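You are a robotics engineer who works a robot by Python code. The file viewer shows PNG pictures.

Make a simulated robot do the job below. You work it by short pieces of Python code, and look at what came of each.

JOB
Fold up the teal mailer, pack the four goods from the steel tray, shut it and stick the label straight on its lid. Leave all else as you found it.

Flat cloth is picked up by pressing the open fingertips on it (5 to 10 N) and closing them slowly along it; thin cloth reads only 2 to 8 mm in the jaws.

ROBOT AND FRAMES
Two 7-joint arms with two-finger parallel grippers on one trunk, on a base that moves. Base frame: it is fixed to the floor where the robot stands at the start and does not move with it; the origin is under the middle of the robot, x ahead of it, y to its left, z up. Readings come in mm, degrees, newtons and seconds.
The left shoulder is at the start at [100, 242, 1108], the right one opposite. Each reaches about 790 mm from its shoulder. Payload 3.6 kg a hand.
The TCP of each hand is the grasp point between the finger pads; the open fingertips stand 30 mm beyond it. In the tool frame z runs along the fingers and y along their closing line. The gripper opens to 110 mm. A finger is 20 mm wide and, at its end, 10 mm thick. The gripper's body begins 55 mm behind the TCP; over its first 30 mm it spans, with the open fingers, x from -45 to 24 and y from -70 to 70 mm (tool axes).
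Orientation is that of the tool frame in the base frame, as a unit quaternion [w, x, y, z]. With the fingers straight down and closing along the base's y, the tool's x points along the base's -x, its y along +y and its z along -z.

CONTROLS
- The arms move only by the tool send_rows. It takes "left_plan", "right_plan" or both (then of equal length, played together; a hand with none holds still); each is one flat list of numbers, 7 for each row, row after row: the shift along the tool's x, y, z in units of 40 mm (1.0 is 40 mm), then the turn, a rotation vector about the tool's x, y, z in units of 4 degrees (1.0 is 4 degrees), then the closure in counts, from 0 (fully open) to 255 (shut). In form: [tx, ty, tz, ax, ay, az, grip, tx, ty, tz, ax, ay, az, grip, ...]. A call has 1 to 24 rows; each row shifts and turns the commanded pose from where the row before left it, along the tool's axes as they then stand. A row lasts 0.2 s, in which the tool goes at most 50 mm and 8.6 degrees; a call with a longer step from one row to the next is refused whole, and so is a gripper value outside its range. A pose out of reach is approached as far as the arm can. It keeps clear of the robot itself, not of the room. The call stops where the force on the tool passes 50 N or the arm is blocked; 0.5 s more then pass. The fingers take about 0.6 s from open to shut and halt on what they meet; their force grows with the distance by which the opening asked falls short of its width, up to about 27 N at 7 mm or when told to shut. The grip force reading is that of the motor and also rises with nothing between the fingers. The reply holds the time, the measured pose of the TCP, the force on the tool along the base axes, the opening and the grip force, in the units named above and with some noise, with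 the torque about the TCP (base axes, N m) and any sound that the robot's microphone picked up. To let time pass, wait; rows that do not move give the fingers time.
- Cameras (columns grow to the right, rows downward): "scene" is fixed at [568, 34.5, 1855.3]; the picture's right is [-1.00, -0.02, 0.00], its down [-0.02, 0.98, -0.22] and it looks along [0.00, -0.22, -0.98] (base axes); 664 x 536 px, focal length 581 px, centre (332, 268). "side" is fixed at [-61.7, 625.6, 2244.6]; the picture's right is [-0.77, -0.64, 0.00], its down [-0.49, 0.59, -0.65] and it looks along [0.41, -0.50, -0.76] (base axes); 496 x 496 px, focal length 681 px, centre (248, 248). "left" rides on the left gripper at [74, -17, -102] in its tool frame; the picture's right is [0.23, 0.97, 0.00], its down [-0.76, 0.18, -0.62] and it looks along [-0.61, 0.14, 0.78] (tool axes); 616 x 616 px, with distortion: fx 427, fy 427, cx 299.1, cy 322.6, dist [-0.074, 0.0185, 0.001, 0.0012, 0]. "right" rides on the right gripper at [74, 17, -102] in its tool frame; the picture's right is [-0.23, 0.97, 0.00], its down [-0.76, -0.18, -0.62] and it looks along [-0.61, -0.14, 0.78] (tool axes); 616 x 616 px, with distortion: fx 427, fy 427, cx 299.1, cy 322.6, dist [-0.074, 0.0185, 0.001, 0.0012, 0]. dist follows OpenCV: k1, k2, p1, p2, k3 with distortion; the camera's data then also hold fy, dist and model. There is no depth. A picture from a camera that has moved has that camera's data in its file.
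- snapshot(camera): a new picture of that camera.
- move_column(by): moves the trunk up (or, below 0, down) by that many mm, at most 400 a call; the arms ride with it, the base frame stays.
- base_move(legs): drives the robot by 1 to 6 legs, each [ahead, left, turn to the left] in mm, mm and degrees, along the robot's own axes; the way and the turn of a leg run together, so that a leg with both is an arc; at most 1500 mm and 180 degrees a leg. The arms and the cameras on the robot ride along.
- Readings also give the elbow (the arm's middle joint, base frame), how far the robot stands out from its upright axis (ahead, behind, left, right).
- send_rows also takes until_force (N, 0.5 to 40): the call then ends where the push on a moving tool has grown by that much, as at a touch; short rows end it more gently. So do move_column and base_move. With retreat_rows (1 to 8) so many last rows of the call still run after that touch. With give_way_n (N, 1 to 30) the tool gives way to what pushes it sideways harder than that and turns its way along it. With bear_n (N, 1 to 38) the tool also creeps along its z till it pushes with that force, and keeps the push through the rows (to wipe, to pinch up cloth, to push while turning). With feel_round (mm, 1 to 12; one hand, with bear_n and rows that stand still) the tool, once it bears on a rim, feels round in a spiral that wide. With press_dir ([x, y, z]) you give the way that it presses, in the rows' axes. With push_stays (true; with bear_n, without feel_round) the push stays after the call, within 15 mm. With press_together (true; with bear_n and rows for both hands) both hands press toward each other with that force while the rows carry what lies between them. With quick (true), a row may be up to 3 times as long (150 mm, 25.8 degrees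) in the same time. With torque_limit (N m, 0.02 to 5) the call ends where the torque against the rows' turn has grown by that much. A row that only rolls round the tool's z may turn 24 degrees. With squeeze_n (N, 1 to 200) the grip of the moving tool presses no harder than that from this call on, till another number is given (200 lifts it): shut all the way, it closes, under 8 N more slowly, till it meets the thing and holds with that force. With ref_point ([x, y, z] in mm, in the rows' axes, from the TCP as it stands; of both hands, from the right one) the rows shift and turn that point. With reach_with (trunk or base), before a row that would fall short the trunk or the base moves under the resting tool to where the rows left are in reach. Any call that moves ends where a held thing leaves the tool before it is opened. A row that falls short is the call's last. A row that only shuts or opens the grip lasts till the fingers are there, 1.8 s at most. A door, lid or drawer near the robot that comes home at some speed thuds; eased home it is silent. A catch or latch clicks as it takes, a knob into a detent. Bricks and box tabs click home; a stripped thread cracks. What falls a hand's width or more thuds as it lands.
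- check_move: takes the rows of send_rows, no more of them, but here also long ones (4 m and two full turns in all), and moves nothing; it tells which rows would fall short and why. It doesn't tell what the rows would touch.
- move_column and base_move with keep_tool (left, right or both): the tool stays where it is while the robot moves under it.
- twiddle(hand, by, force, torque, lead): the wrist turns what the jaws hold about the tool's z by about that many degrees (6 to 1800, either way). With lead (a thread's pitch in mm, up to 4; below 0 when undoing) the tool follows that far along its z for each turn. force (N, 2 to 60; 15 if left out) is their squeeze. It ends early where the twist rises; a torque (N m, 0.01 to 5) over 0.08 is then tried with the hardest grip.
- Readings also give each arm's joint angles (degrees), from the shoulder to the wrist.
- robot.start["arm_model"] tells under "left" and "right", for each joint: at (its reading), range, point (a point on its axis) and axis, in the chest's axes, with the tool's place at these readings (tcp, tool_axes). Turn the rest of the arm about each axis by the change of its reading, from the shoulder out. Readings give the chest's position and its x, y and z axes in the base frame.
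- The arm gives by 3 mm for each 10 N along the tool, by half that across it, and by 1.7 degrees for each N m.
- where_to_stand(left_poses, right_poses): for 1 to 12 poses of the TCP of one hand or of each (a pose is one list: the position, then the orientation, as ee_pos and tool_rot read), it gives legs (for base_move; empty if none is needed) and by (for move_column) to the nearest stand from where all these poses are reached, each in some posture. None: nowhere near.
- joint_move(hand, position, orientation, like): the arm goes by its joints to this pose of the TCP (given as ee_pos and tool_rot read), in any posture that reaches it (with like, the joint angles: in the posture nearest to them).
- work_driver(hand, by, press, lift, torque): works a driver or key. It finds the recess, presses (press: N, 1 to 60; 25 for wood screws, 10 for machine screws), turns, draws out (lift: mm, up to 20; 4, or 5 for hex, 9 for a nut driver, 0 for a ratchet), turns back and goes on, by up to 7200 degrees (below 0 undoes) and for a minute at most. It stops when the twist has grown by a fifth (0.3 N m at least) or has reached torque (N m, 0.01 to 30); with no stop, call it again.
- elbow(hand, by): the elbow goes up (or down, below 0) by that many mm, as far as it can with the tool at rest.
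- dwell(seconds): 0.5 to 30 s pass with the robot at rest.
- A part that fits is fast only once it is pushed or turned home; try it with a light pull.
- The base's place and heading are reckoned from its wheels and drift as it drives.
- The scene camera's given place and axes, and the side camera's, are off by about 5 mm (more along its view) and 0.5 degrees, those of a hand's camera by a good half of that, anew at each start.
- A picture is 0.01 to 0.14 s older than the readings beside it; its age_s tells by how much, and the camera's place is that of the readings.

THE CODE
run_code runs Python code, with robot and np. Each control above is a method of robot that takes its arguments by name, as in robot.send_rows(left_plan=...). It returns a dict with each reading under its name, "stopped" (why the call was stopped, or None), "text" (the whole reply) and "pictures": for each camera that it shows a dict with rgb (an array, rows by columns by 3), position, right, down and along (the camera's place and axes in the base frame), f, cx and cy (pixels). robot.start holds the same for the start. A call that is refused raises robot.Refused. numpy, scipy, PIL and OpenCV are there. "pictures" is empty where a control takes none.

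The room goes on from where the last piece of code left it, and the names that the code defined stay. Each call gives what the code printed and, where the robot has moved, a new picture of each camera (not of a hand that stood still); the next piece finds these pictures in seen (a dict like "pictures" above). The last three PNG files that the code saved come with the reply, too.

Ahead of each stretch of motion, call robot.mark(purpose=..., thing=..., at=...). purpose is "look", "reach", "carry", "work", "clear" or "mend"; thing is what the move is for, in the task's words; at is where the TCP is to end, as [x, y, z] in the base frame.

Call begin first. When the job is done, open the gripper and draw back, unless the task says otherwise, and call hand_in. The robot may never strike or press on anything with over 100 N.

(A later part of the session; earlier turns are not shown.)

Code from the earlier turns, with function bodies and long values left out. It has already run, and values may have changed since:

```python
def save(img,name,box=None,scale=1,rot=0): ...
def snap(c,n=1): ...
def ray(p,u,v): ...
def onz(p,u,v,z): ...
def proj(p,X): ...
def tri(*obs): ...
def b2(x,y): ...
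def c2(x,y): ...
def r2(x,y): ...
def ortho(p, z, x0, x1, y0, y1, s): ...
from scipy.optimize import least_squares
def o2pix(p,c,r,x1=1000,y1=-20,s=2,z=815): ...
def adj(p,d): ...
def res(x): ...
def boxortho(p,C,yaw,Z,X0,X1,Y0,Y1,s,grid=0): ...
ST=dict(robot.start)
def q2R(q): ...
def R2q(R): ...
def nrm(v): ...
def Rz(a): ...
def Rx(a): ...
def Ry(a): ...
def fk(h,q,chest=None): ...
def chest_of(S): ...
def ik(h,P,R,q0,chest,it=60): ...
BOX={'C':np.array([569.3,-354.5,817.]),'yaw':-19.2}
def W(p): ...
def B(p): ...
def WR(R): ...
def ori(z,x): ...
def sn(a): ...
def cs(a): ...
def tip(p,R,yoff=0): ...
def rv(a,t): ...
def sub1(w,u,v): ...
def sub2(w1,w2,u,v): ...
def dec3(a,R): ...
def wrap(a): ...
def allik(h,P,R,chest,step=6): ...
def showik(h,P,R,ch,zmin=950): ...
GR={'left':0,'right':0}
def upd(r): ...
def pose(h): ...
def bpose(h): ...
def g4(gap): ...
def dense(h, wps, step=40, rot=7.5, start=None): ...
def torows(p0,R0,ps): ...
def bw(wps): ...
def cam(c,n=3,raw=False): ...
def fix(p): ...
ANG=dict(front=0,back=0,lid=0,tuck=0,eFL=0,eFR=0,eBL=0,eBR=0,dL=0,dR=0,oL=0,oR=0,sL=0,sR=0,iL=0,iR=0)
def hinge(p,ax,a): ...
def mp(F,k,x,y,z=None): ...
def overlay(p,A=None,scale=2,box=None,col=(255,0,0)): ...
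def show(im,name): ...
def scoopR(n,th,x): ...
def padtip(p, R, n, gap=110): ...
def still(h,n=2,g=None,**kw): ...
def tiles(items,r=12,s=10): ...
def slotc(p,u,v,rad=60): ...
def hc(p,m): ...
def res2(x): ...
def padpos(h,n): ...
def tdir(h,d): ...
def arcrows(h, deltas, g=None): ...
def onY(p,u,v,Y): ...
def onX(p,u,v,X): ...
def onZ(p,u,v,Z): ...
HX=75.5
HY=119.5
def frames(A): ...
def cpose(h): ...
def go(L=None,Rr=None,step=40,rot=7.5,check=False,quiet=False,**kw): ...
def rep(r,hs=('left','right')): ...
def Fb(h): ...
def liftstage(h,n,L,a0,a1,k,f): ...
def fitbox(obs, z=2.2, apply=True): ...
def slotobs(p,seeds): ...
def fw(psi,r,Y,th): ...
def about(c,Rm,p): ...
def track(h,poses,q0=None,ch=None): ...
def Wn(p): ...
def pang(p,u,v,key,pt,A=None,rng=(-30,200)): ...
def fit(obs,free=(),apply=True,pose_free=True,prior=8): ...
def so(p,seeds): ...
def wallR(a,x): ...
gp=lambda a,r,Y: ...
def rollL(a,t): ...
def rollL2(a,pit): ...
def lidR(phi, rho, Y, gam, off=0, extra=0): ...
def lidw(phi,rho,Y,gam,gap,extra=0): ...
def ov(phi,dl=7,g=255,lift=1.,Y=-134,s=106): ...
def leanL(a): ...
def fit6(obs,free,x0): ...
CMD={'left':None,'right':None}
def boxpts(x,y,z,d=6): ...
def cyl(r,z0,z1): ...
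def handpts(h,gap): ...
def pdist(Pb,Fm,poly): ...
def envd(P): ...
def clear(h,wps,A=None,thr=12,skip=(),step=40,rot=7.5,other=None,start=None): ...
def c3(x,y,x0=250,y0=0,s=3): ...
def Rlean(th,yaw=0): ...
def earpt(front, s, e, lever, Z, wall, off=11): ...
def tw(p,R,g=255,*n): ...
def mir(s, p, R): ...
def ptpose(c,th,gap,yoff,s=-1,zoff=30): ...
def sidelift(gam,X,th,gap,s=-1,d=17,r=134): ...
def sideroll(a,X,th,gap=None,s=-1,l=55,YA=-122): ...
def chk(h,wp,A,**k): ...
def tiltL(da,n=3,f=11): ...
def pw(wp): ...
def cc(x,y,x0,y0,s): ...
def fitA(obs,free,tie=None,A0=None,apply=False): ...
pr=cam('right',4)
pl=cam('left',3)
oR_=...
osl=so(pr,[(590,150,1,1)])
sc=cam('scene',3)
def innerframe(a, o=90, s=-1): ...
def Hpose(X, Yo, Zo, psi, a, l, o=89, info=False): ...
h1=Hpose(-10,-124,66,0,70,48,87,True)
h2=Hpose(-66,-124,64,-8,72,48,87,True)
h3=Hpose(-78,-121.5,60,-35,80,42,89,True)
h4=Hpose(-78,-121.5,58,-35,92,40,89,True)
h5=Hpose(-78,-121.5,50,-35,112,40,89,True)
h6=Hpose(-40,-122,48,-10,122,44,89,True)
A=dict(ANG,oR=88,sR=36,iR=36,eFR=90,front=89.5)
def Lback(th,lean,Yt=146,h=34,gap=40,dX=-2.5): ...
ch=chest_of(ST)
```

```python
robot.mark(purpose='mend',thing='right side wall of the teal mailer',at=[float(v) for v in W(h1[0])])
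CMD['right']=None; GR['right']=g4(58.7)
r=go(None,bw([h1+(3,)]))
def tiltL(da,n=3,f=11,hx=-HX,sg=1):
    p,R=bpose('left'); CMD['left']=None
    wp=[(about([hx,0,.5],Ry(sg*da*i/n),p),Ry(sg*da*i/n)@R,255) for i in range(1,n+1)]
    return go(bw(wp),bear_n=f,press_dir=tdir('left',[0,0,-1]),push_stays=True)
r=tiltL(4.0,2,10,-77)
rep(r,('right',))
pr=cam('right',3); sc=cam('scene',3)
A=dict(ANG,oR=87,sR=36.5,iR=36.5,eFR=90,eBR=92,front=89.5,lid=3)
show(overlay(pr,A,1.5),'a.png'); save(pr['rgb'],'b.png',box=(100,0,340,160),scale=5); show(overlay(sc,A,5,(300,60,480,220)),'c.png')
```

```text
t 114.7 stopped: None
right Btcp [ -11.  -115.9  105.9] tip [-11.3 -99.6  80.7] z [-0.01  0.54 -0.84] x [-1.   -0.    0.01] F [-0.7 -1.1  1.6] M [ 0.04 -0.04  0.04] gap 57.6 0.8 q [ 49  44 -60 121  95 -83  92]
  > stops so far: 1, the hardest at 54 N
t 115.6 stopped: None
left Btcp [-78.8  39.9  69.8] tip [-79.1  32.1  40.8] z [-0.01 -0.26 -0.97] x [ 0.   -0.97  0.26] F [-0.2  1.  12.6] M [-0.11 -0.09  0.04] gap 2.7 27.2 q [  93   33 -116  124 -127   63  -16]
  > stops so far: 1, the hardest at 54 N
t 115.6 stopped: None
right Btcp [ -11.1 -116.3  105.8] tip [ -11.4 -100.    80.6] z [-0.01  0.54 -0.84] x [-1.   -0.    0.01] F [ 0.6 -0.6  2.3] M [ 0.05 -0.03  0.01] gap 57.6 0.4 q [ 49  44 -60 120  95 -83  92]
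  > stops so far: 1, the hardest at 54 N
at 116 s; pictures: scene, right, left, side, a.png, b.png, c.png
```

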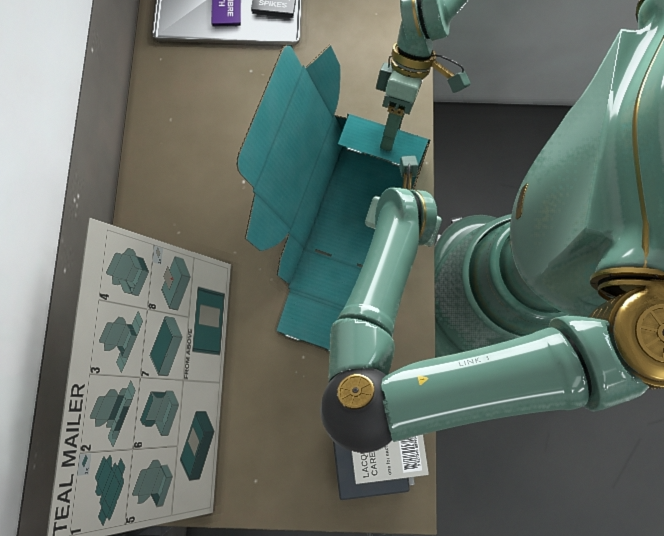

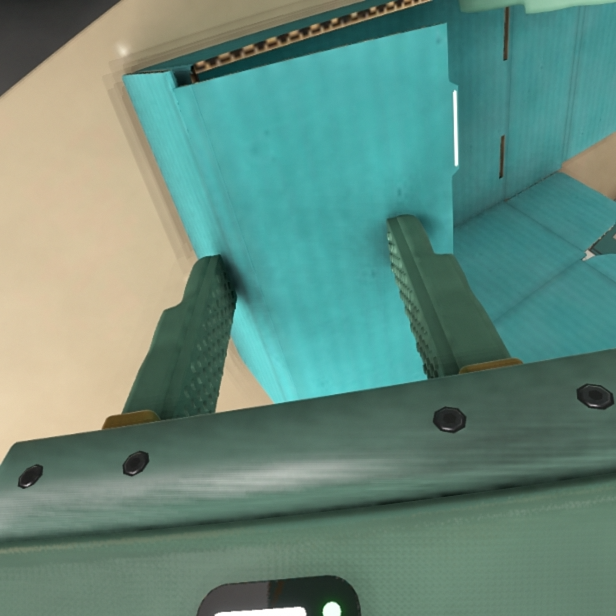

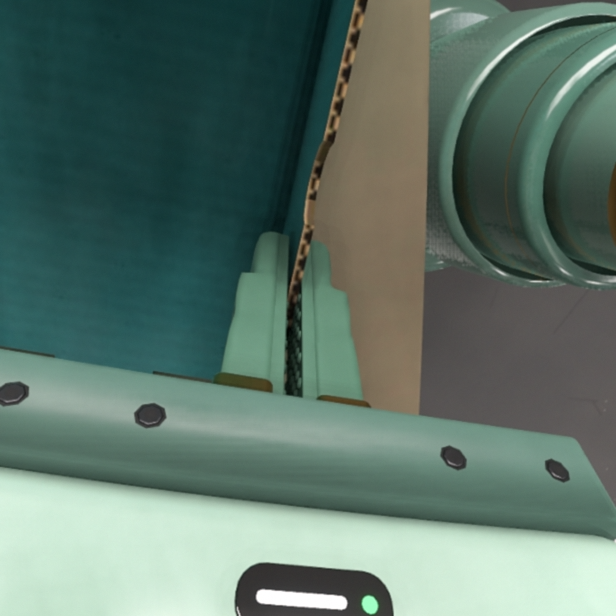

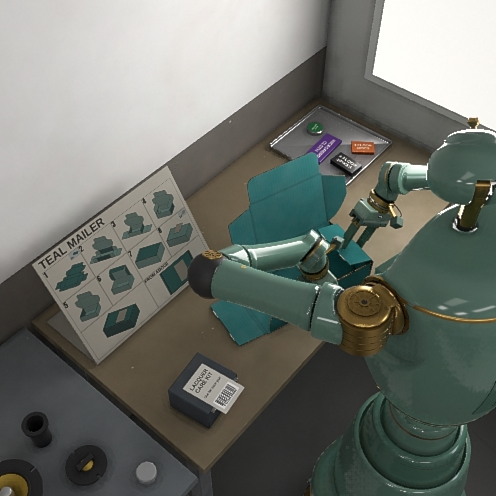

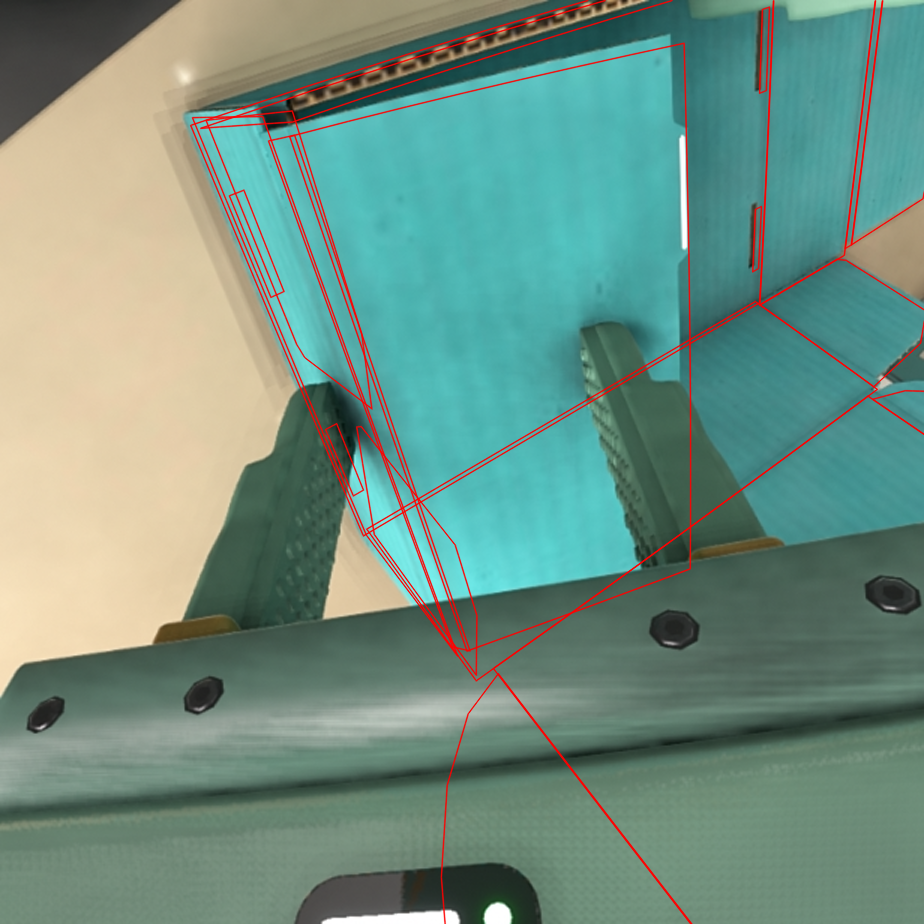

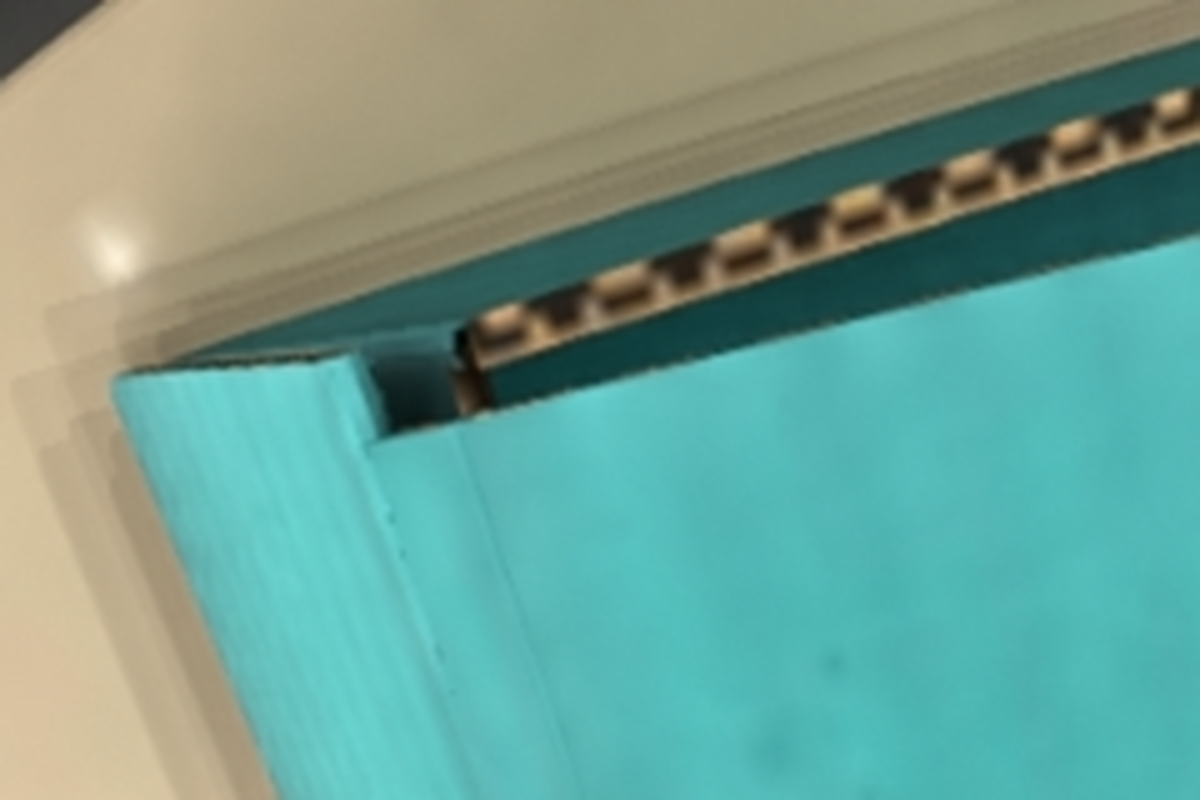

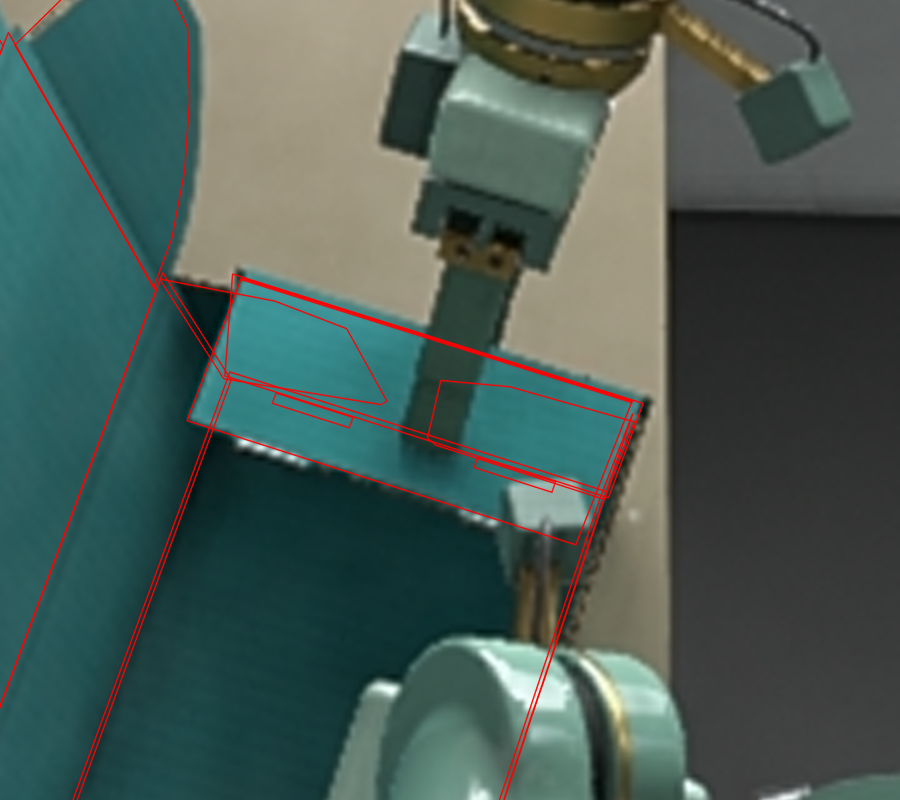

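```python
ANG.update(A)
ob=[(pr,*cc(113,382,100,0,5),'oR',-77,-120,0),(pr,*cc(322,362,100,0,5),'oR',-77,-194.3,0),(pr,*cc(482,365,100,0,5),'front',-150,-117,3),(pr,447,24,'iR',-70,-274,0)]+so(pr,[(502,157,1,1),(506,35,-1,1)])
fit(ob,['oR','front','sR'])
h2=Hpose(-68,-124.5,62,-8,70,48,87,True)
h3=Hpose(-78,-122,60,-35,78,42,89,True)
robot.mark(purpose='mend',thing='front right corner of the teal mailer',at=[float(v) for v in W(h3[0])])
r=go(None,bw([h2+(3,),h3]))
rep(r,('left',))
pr=cam('right',3); sc=cam('scene',3)
A=dict(ANG,oR=89,sR=39.5,iR=39.5)
show(overlay(pr,A,2),'a.png'); show(overlay(sc,A,5,(300,60,480,220)),'c.png')
```

```text
fit C [ 513.9 -324.3] yaw -17.66 {'oR': 86.4, 'front': 88.6, 'sR': 41.7} res [ 0.2 -0.7  0.1  0.9 -1.5  0.5 -0.  -1.2  1.4  0.6  1.1  0.8  1.4  0.9  1.8 -0.3]
th 36.7 gap 60.5 tcp [ -67.1 -118.2  104.1] inner pad [-61.2 -76.5  98.1]
th 31.3 gap 58.1 tcp [ -72.7 -114.4  100.7] inner pad [-49.5 -81.3  90.2]
t 117.5 stopped: None
right Btcp [ -75.4 -113.4  100.8] tip [ -66.7 -100.7   75.1] z [ 0.29  0.42 -0.86] x [-0.82  0.57  0.  ] F [-2.4  0.6  3.5] M [ 0.13 -0.07  0.11] gap 58.7 0.4 q [  36   41  -63  142   63 -100  150]
  > stops so far: 1, the hardest at 54 N
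t 117.5 stopped: None
left Btcp [-77.9  39.5  69.8] tip [-78.2  31.7  40.8] z [-0.01 -0.26 -0.97] x [-0.   -0.97  0.26] F [-1.3  3.5  9. ] M [-0.05 -0.08 -0.1 ] gap 2.7 26.7 q [  93   33 -116  124 -126   63  -16]
  > stops so far: 1, the hardest at 54 N
at 117 s; pictures: scene, right, side, a.png, c.png
```

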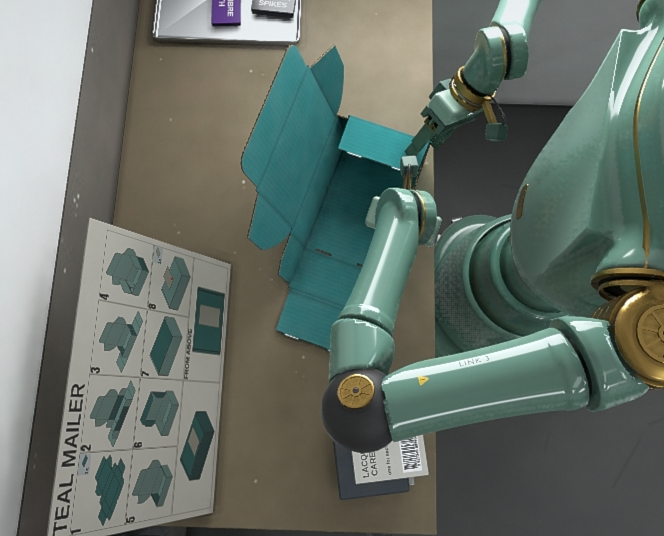

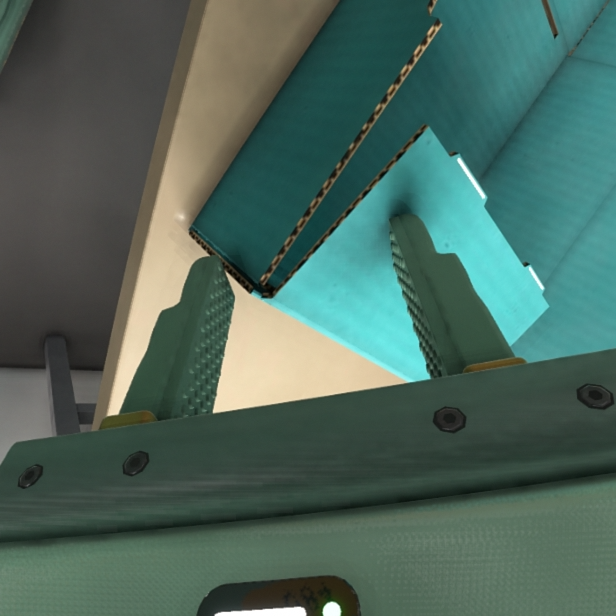

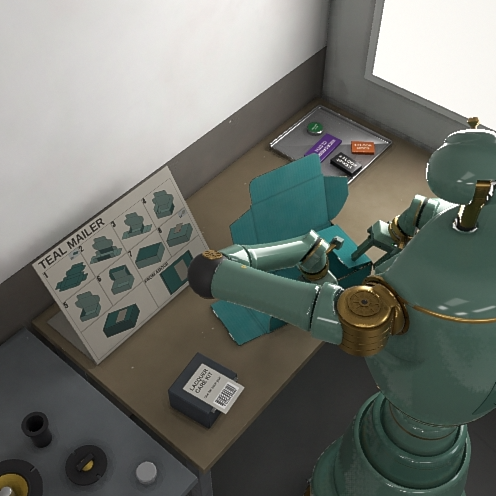

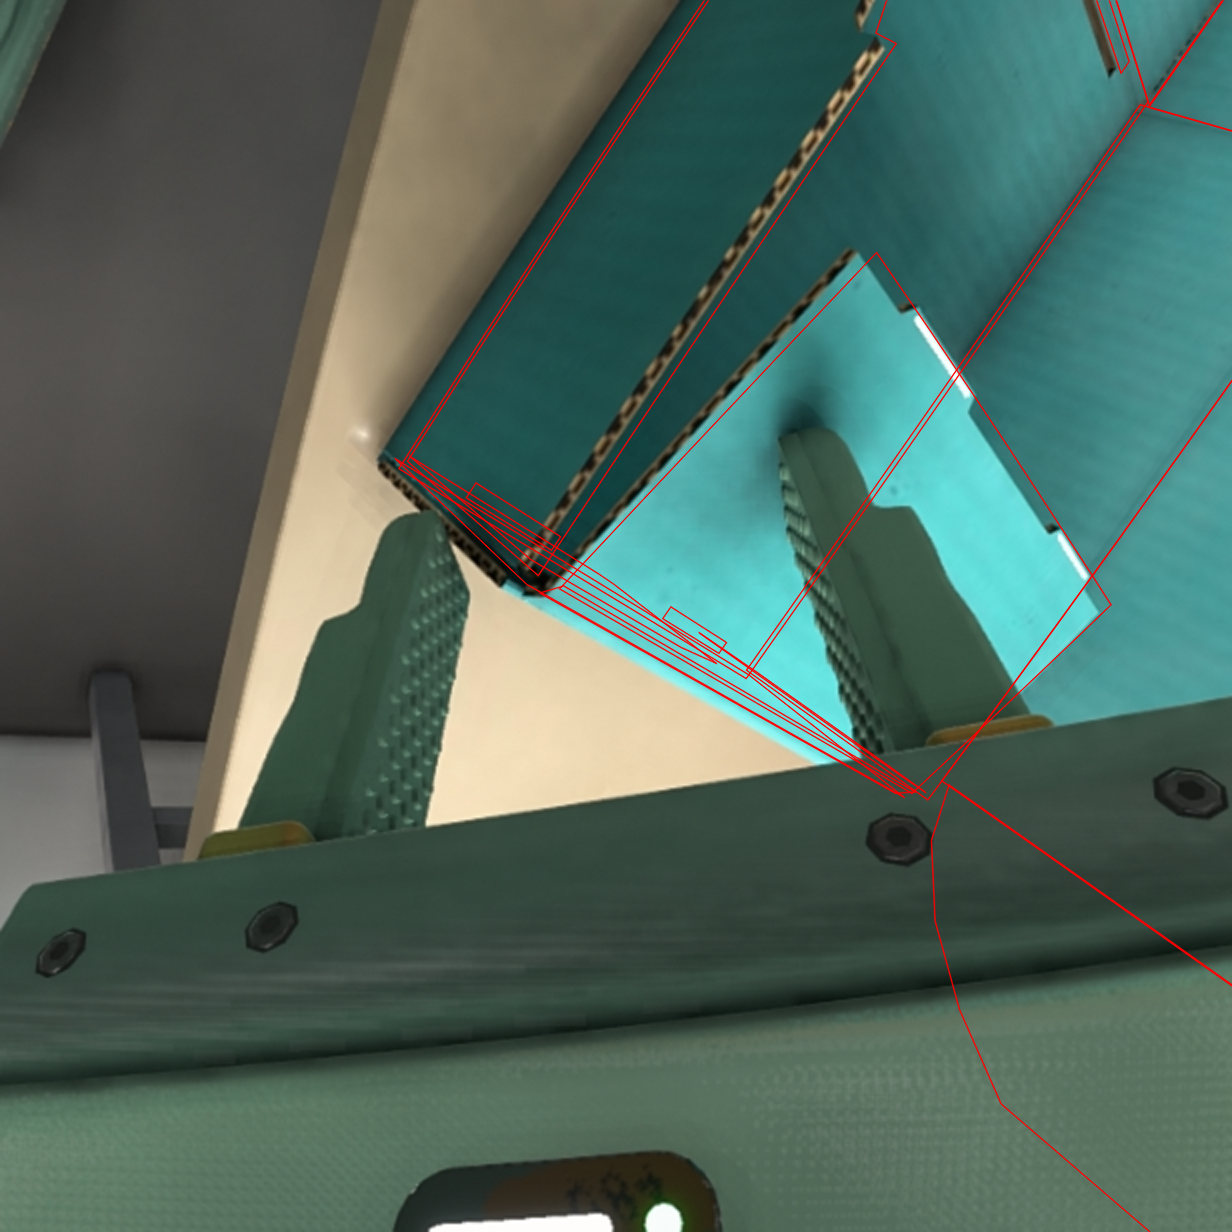

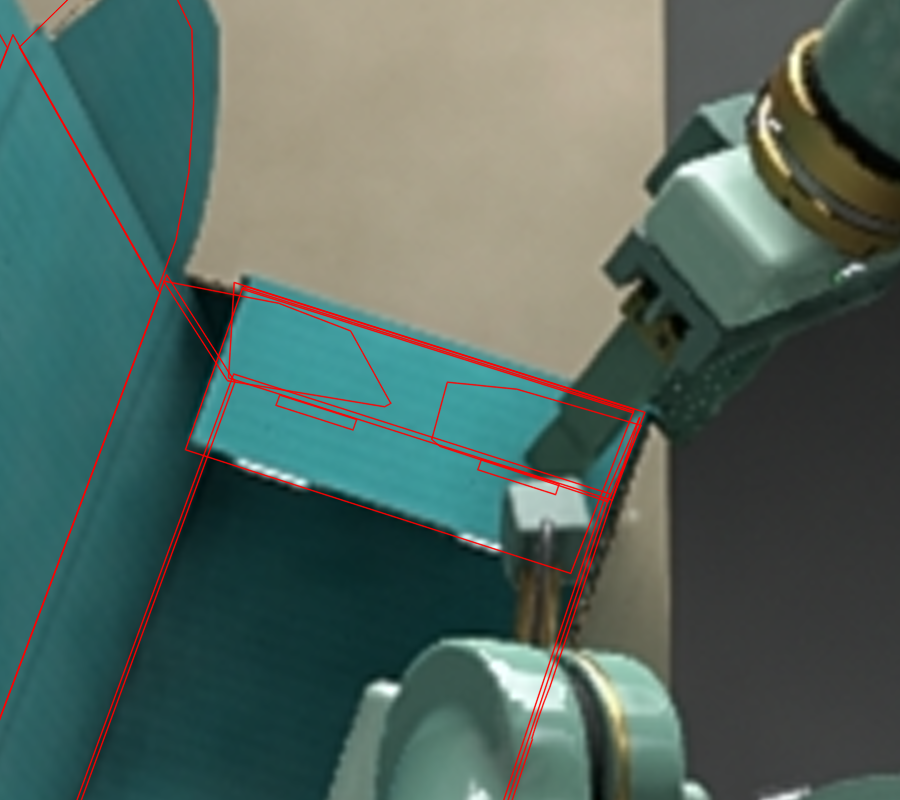

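```python
ob=[(pr,*cc(380,462,0,0,2),'oR',-77,-120,0),(pr,*cc(503,586,0,0,2),'oR',-77,-194.3,0),(pr,*cc(882,42,0,0,2),'front',-150,-10,3),(pr,*cc(857,255,0,0,2),'iR',-70,-274,0),(pr,*cc(1098,612,0,0,2),'iR',70,-274,0),(pr,*cc(1112,72,0,0,2),'base',55.6,113.6)]
fit(ob,['oR','front','sR'])
def backang(sc):
    best=[]
    save(sc['rgb'],'b.png',box=(220,30,360,270),scale=5)
backang(sc)
print(pang(sc,*cc(187,277,300,60,5),'back',(149.5,-117)) if False else '')
h4=Hpose(-78,-122.5,58,-35,92,40,88,True)
h5=Hpose(-78,-122.5,52,-35,106,40,88,True)
r=go(None,bw([h4+(3,),h5+(3,)]),until_force=6)
rep(r,('left',))
pr=cam('right',3); sc=cam('scene',3)
show(overlay(pr,ANG,2),'a.png'); show(overlay(sc,dict(ANG,back=76),5,(220,30,480,270)),'c.png')
```

```text
fit C [ 511.5 -326. ] yaw -18.31 {'oR': 88.7, 'front': 87.7, 'sR': 44.6} res [-1.1  0.9 -0.9  3.   1.  -0.5  1.1 -1.7  0.3 -0.8  1.5  1.1]

th 21.0 gap 60.7 tcp [ -67.9 -108.1   96.9] inner pad [-45.5 -76.1  79.7]
th 16.2 gap 62.4 tcp [ -65.6 -104.8   89.5] inner pad [-43.6 -73.4  69.4]
t 118.6 stopped: stopped in row 3 (right hand): the force on the tool changed by as much as was asked; the commanded pose now lies on the row's line, as far along as the tool got
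right Btcp [ -72.1 -110.1  101.6] tip [-64.5 -99.   74.8] z [ 0.25  0.37 -0.89] x [-0.82  0.57  0.  ] F [ 1.  -0.2  2.4] M [ 0.11 -0.07  0.01] gap 66.0 0.6 q [  39   38  -64  140   70 -107  155]
  > stops so far: 1, the hardest at 54 N
t 118.6 stopped: stopped in row 3 (right hand): the force on the tool changed by as much as was asked; the commanded pose now lies on the row's line, as far along as the tool got
left Btcp [-76.3  41.   69.8] tip [-76.5  33.2  40.8] z [-0.01 -0.26 -0.97] x [ 0.01 -0.97  0.26] F [-0.2  3.  12.1] M [-0.05 -0.01 -0.08] gap 2.7 27.3 q [  93   33 -116  124 -126   63  -16]
  > stops so far: 1, the hardest at 54 N
at 119 s; pictures: scene, right, side, b.png, a.png, c.png
```

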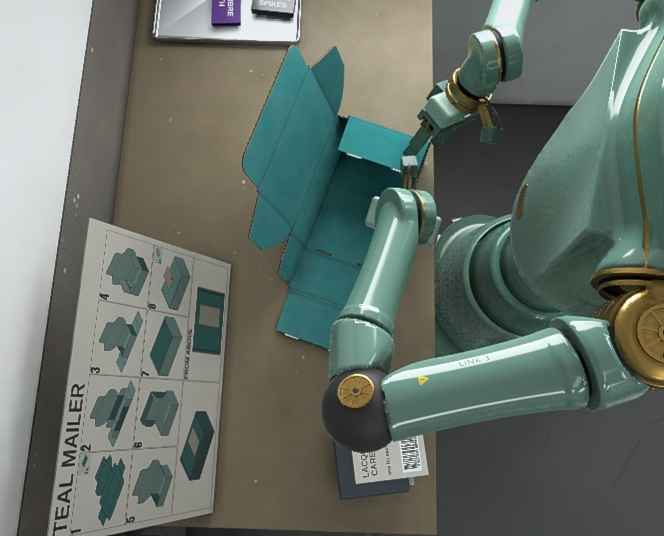

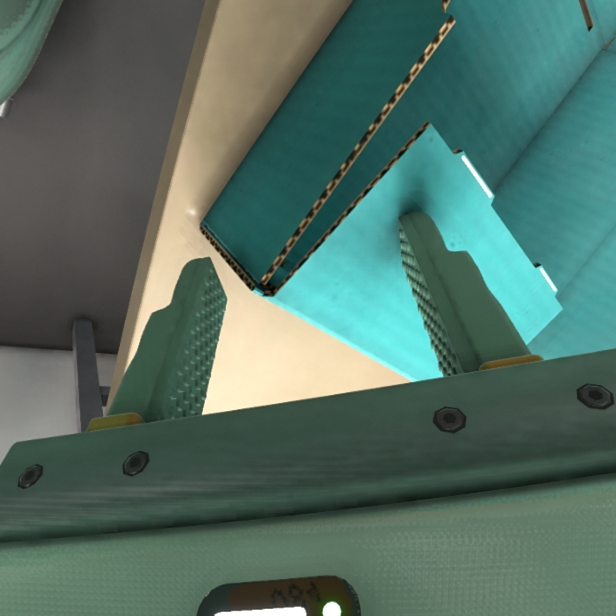

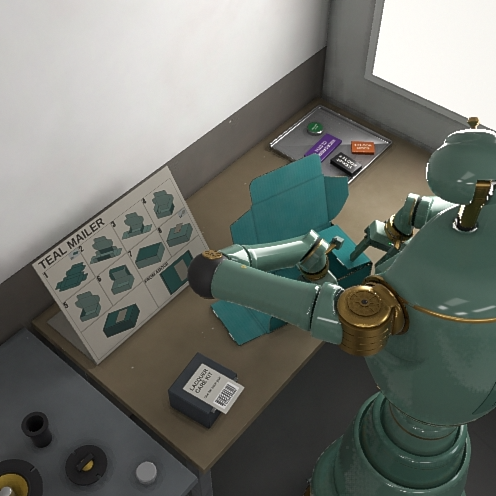

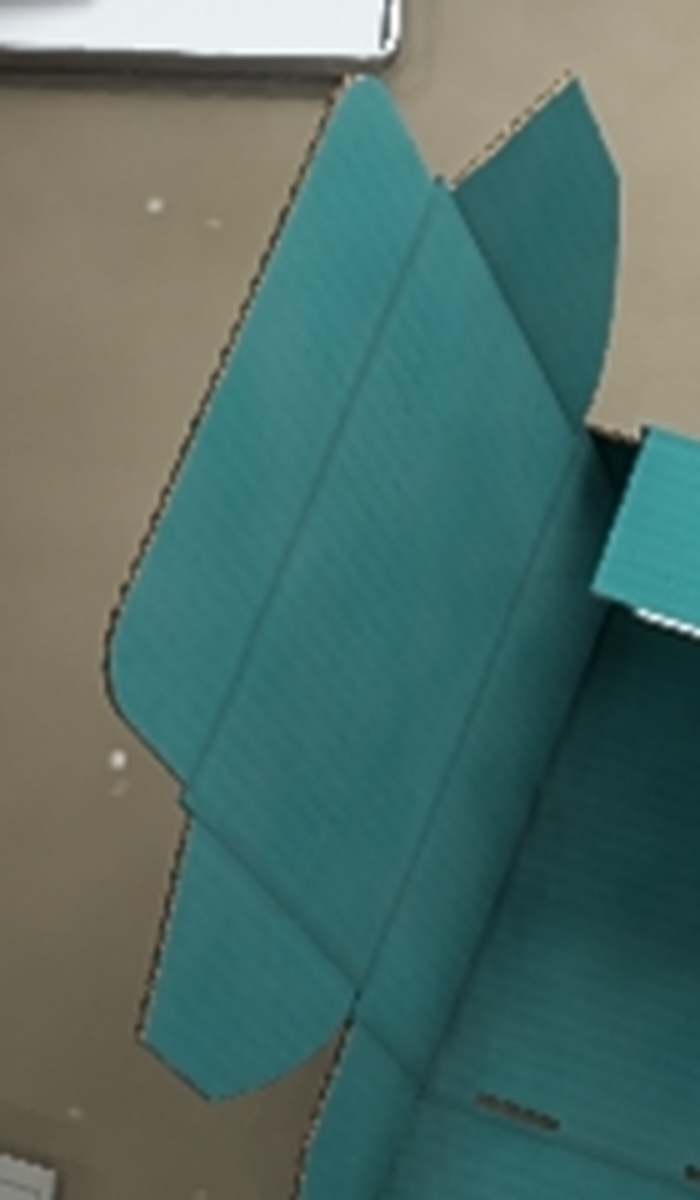

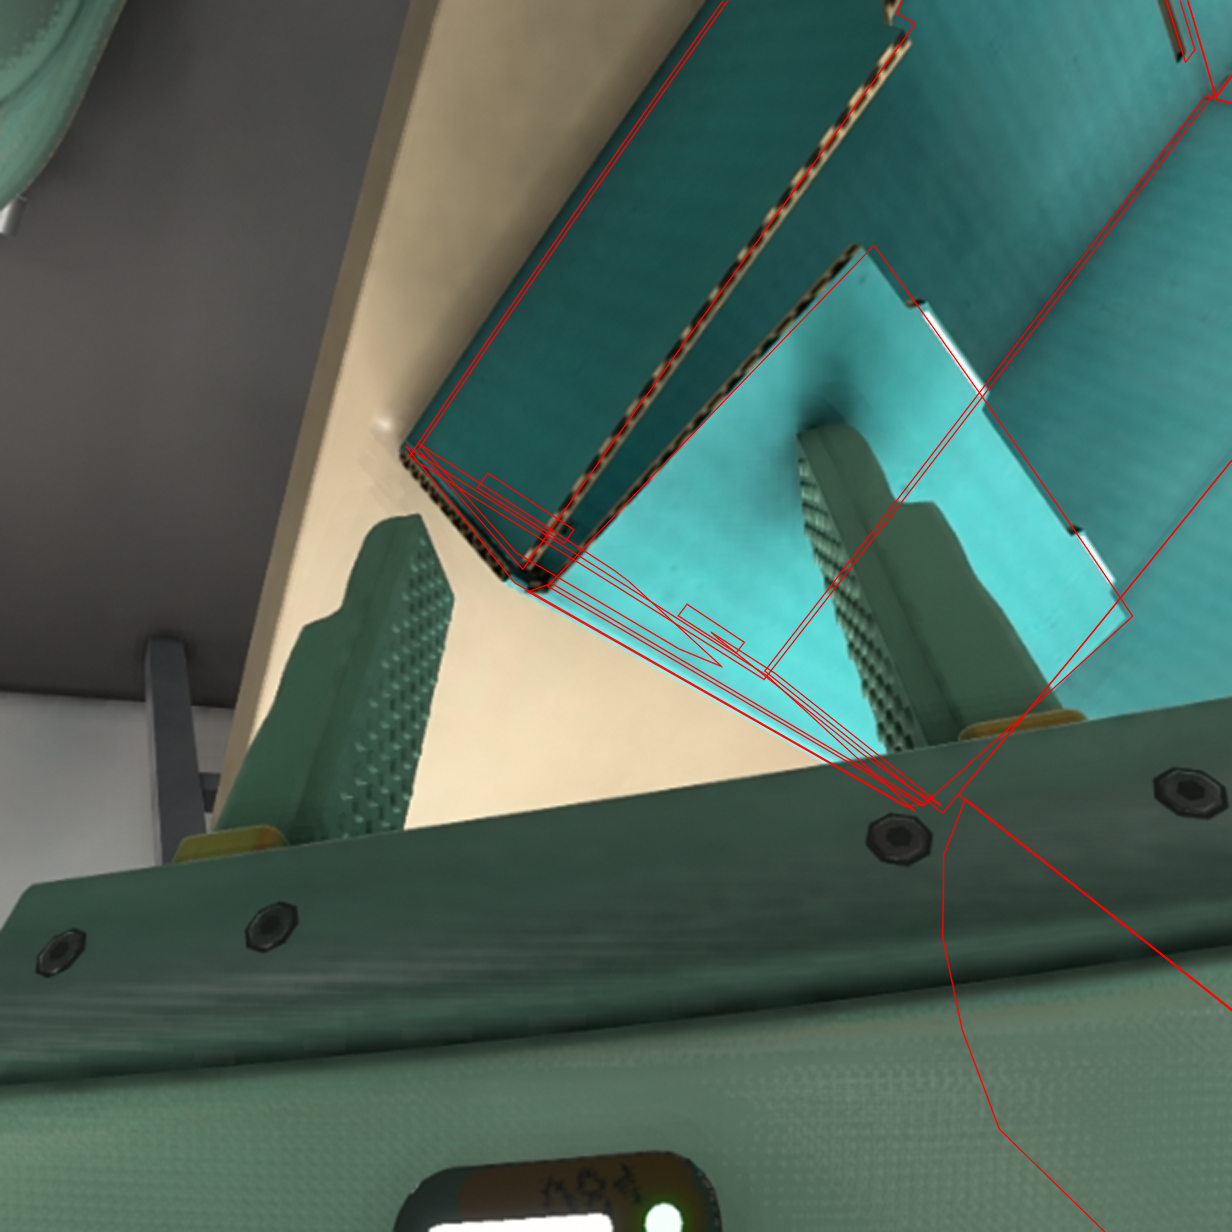

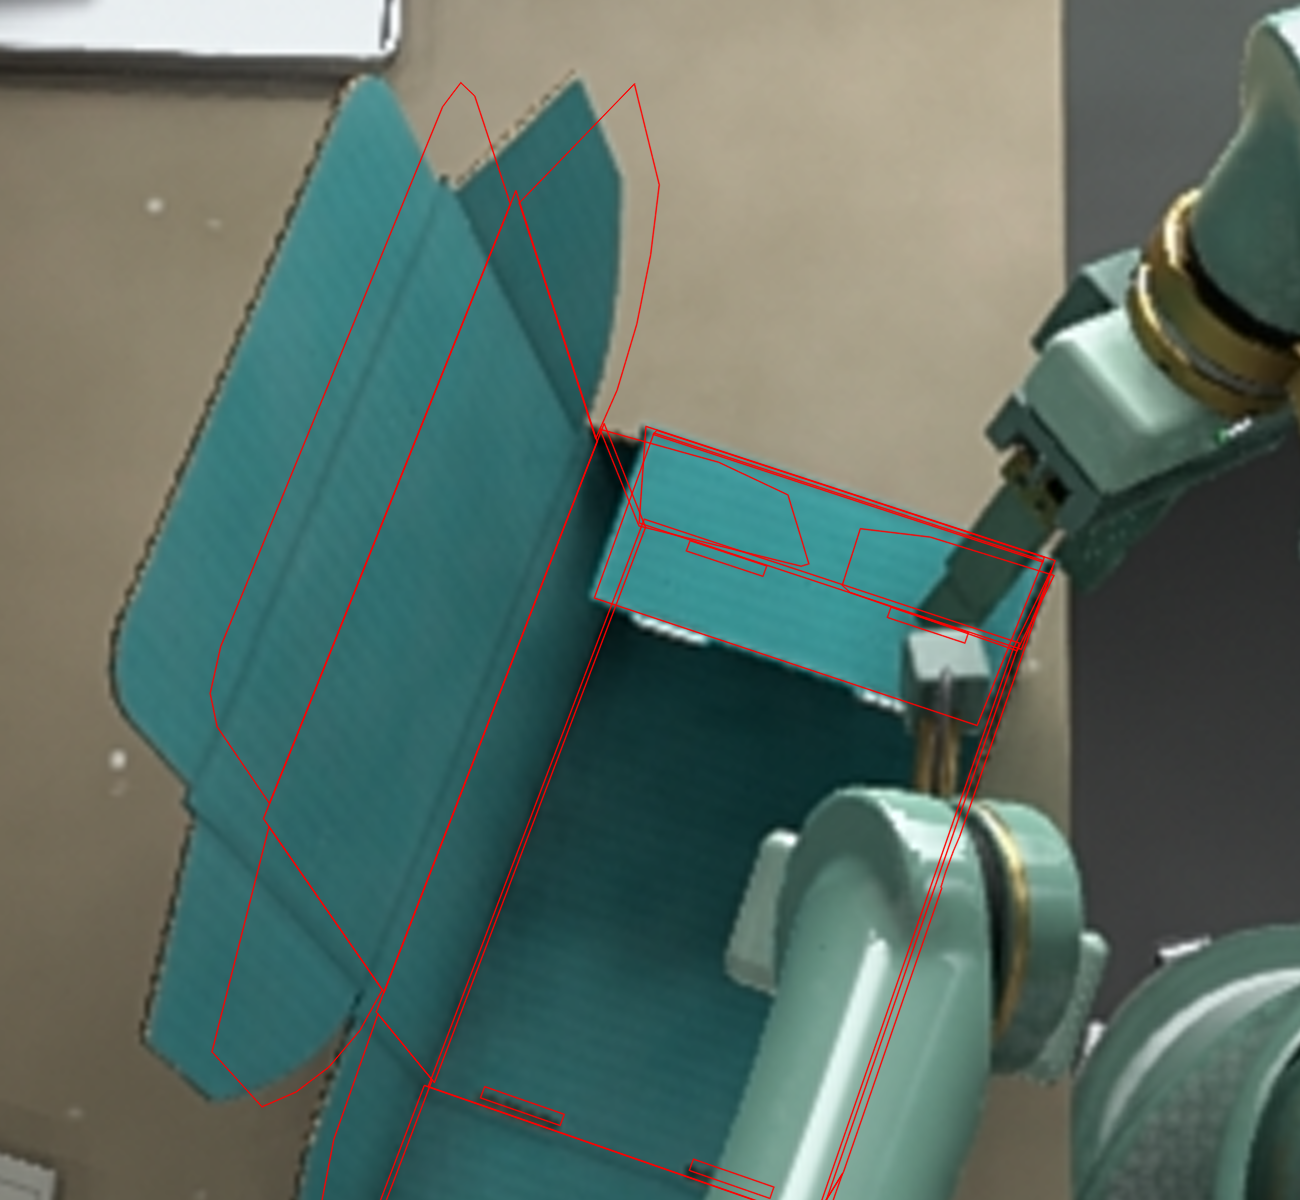

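```python
ANG.update(back=72,lid=-1)
CMD['right']=None; GR['right']=g4(59)
r=upd(robot.send_rows(right_plan=arcrows('right',[(-0.3,0.8,0)]*5),bear_n=8,press_dir=tdir('right',[0,0,-1]),push_stays=True)); rep(r)
print('outer pad',padpos('right',[0,1,0]).round(1),'inner',padpos('right',[0,-1,0]).round(1))
pr=cam('right',3); sc=cam('scene',3)
show(overlay(pr,ANG,2),'a.png'); show(overlay(sc,ANG,5,(220,30,480,270)),'c.png'); save(pr['rgb'],'b.png',box=(170,200,330,330),scale=6)
```

```text
t 119.8 stopped: None
left Btcp [-76.3  41.   69.8] tip [-76.6  33.2  40.8] z [-0.01 -0.26 -0.97] x [ 0.01 -0.97  0.26] F [-0.2  1.7 10. ] M [-0.05 -0.03 -0.11] gap 2.7 27.3 q [  93   33 -116  124 -126   63  -16]
right Btcp [ -70.5 -110.5   98.7] tip [-62.8 -99.3  72. ] z [ 0.26  0.38 -0.89] x [-0.82  0.57  0.  ] F [1.5 1.5 5.3] M [ 0.19 -0.12 -0.08] gap 59.9 1.5 q [  39   38  -64  140   69 -106  154]
  > stops so far: 1, the hardest at 54 N
outer pad [ -77.9 -121.2   58.4] inner [-47.6 -77.3  85.6]
at 120 s; pictures: scene, right, side, a.png, c.png, b.png
```

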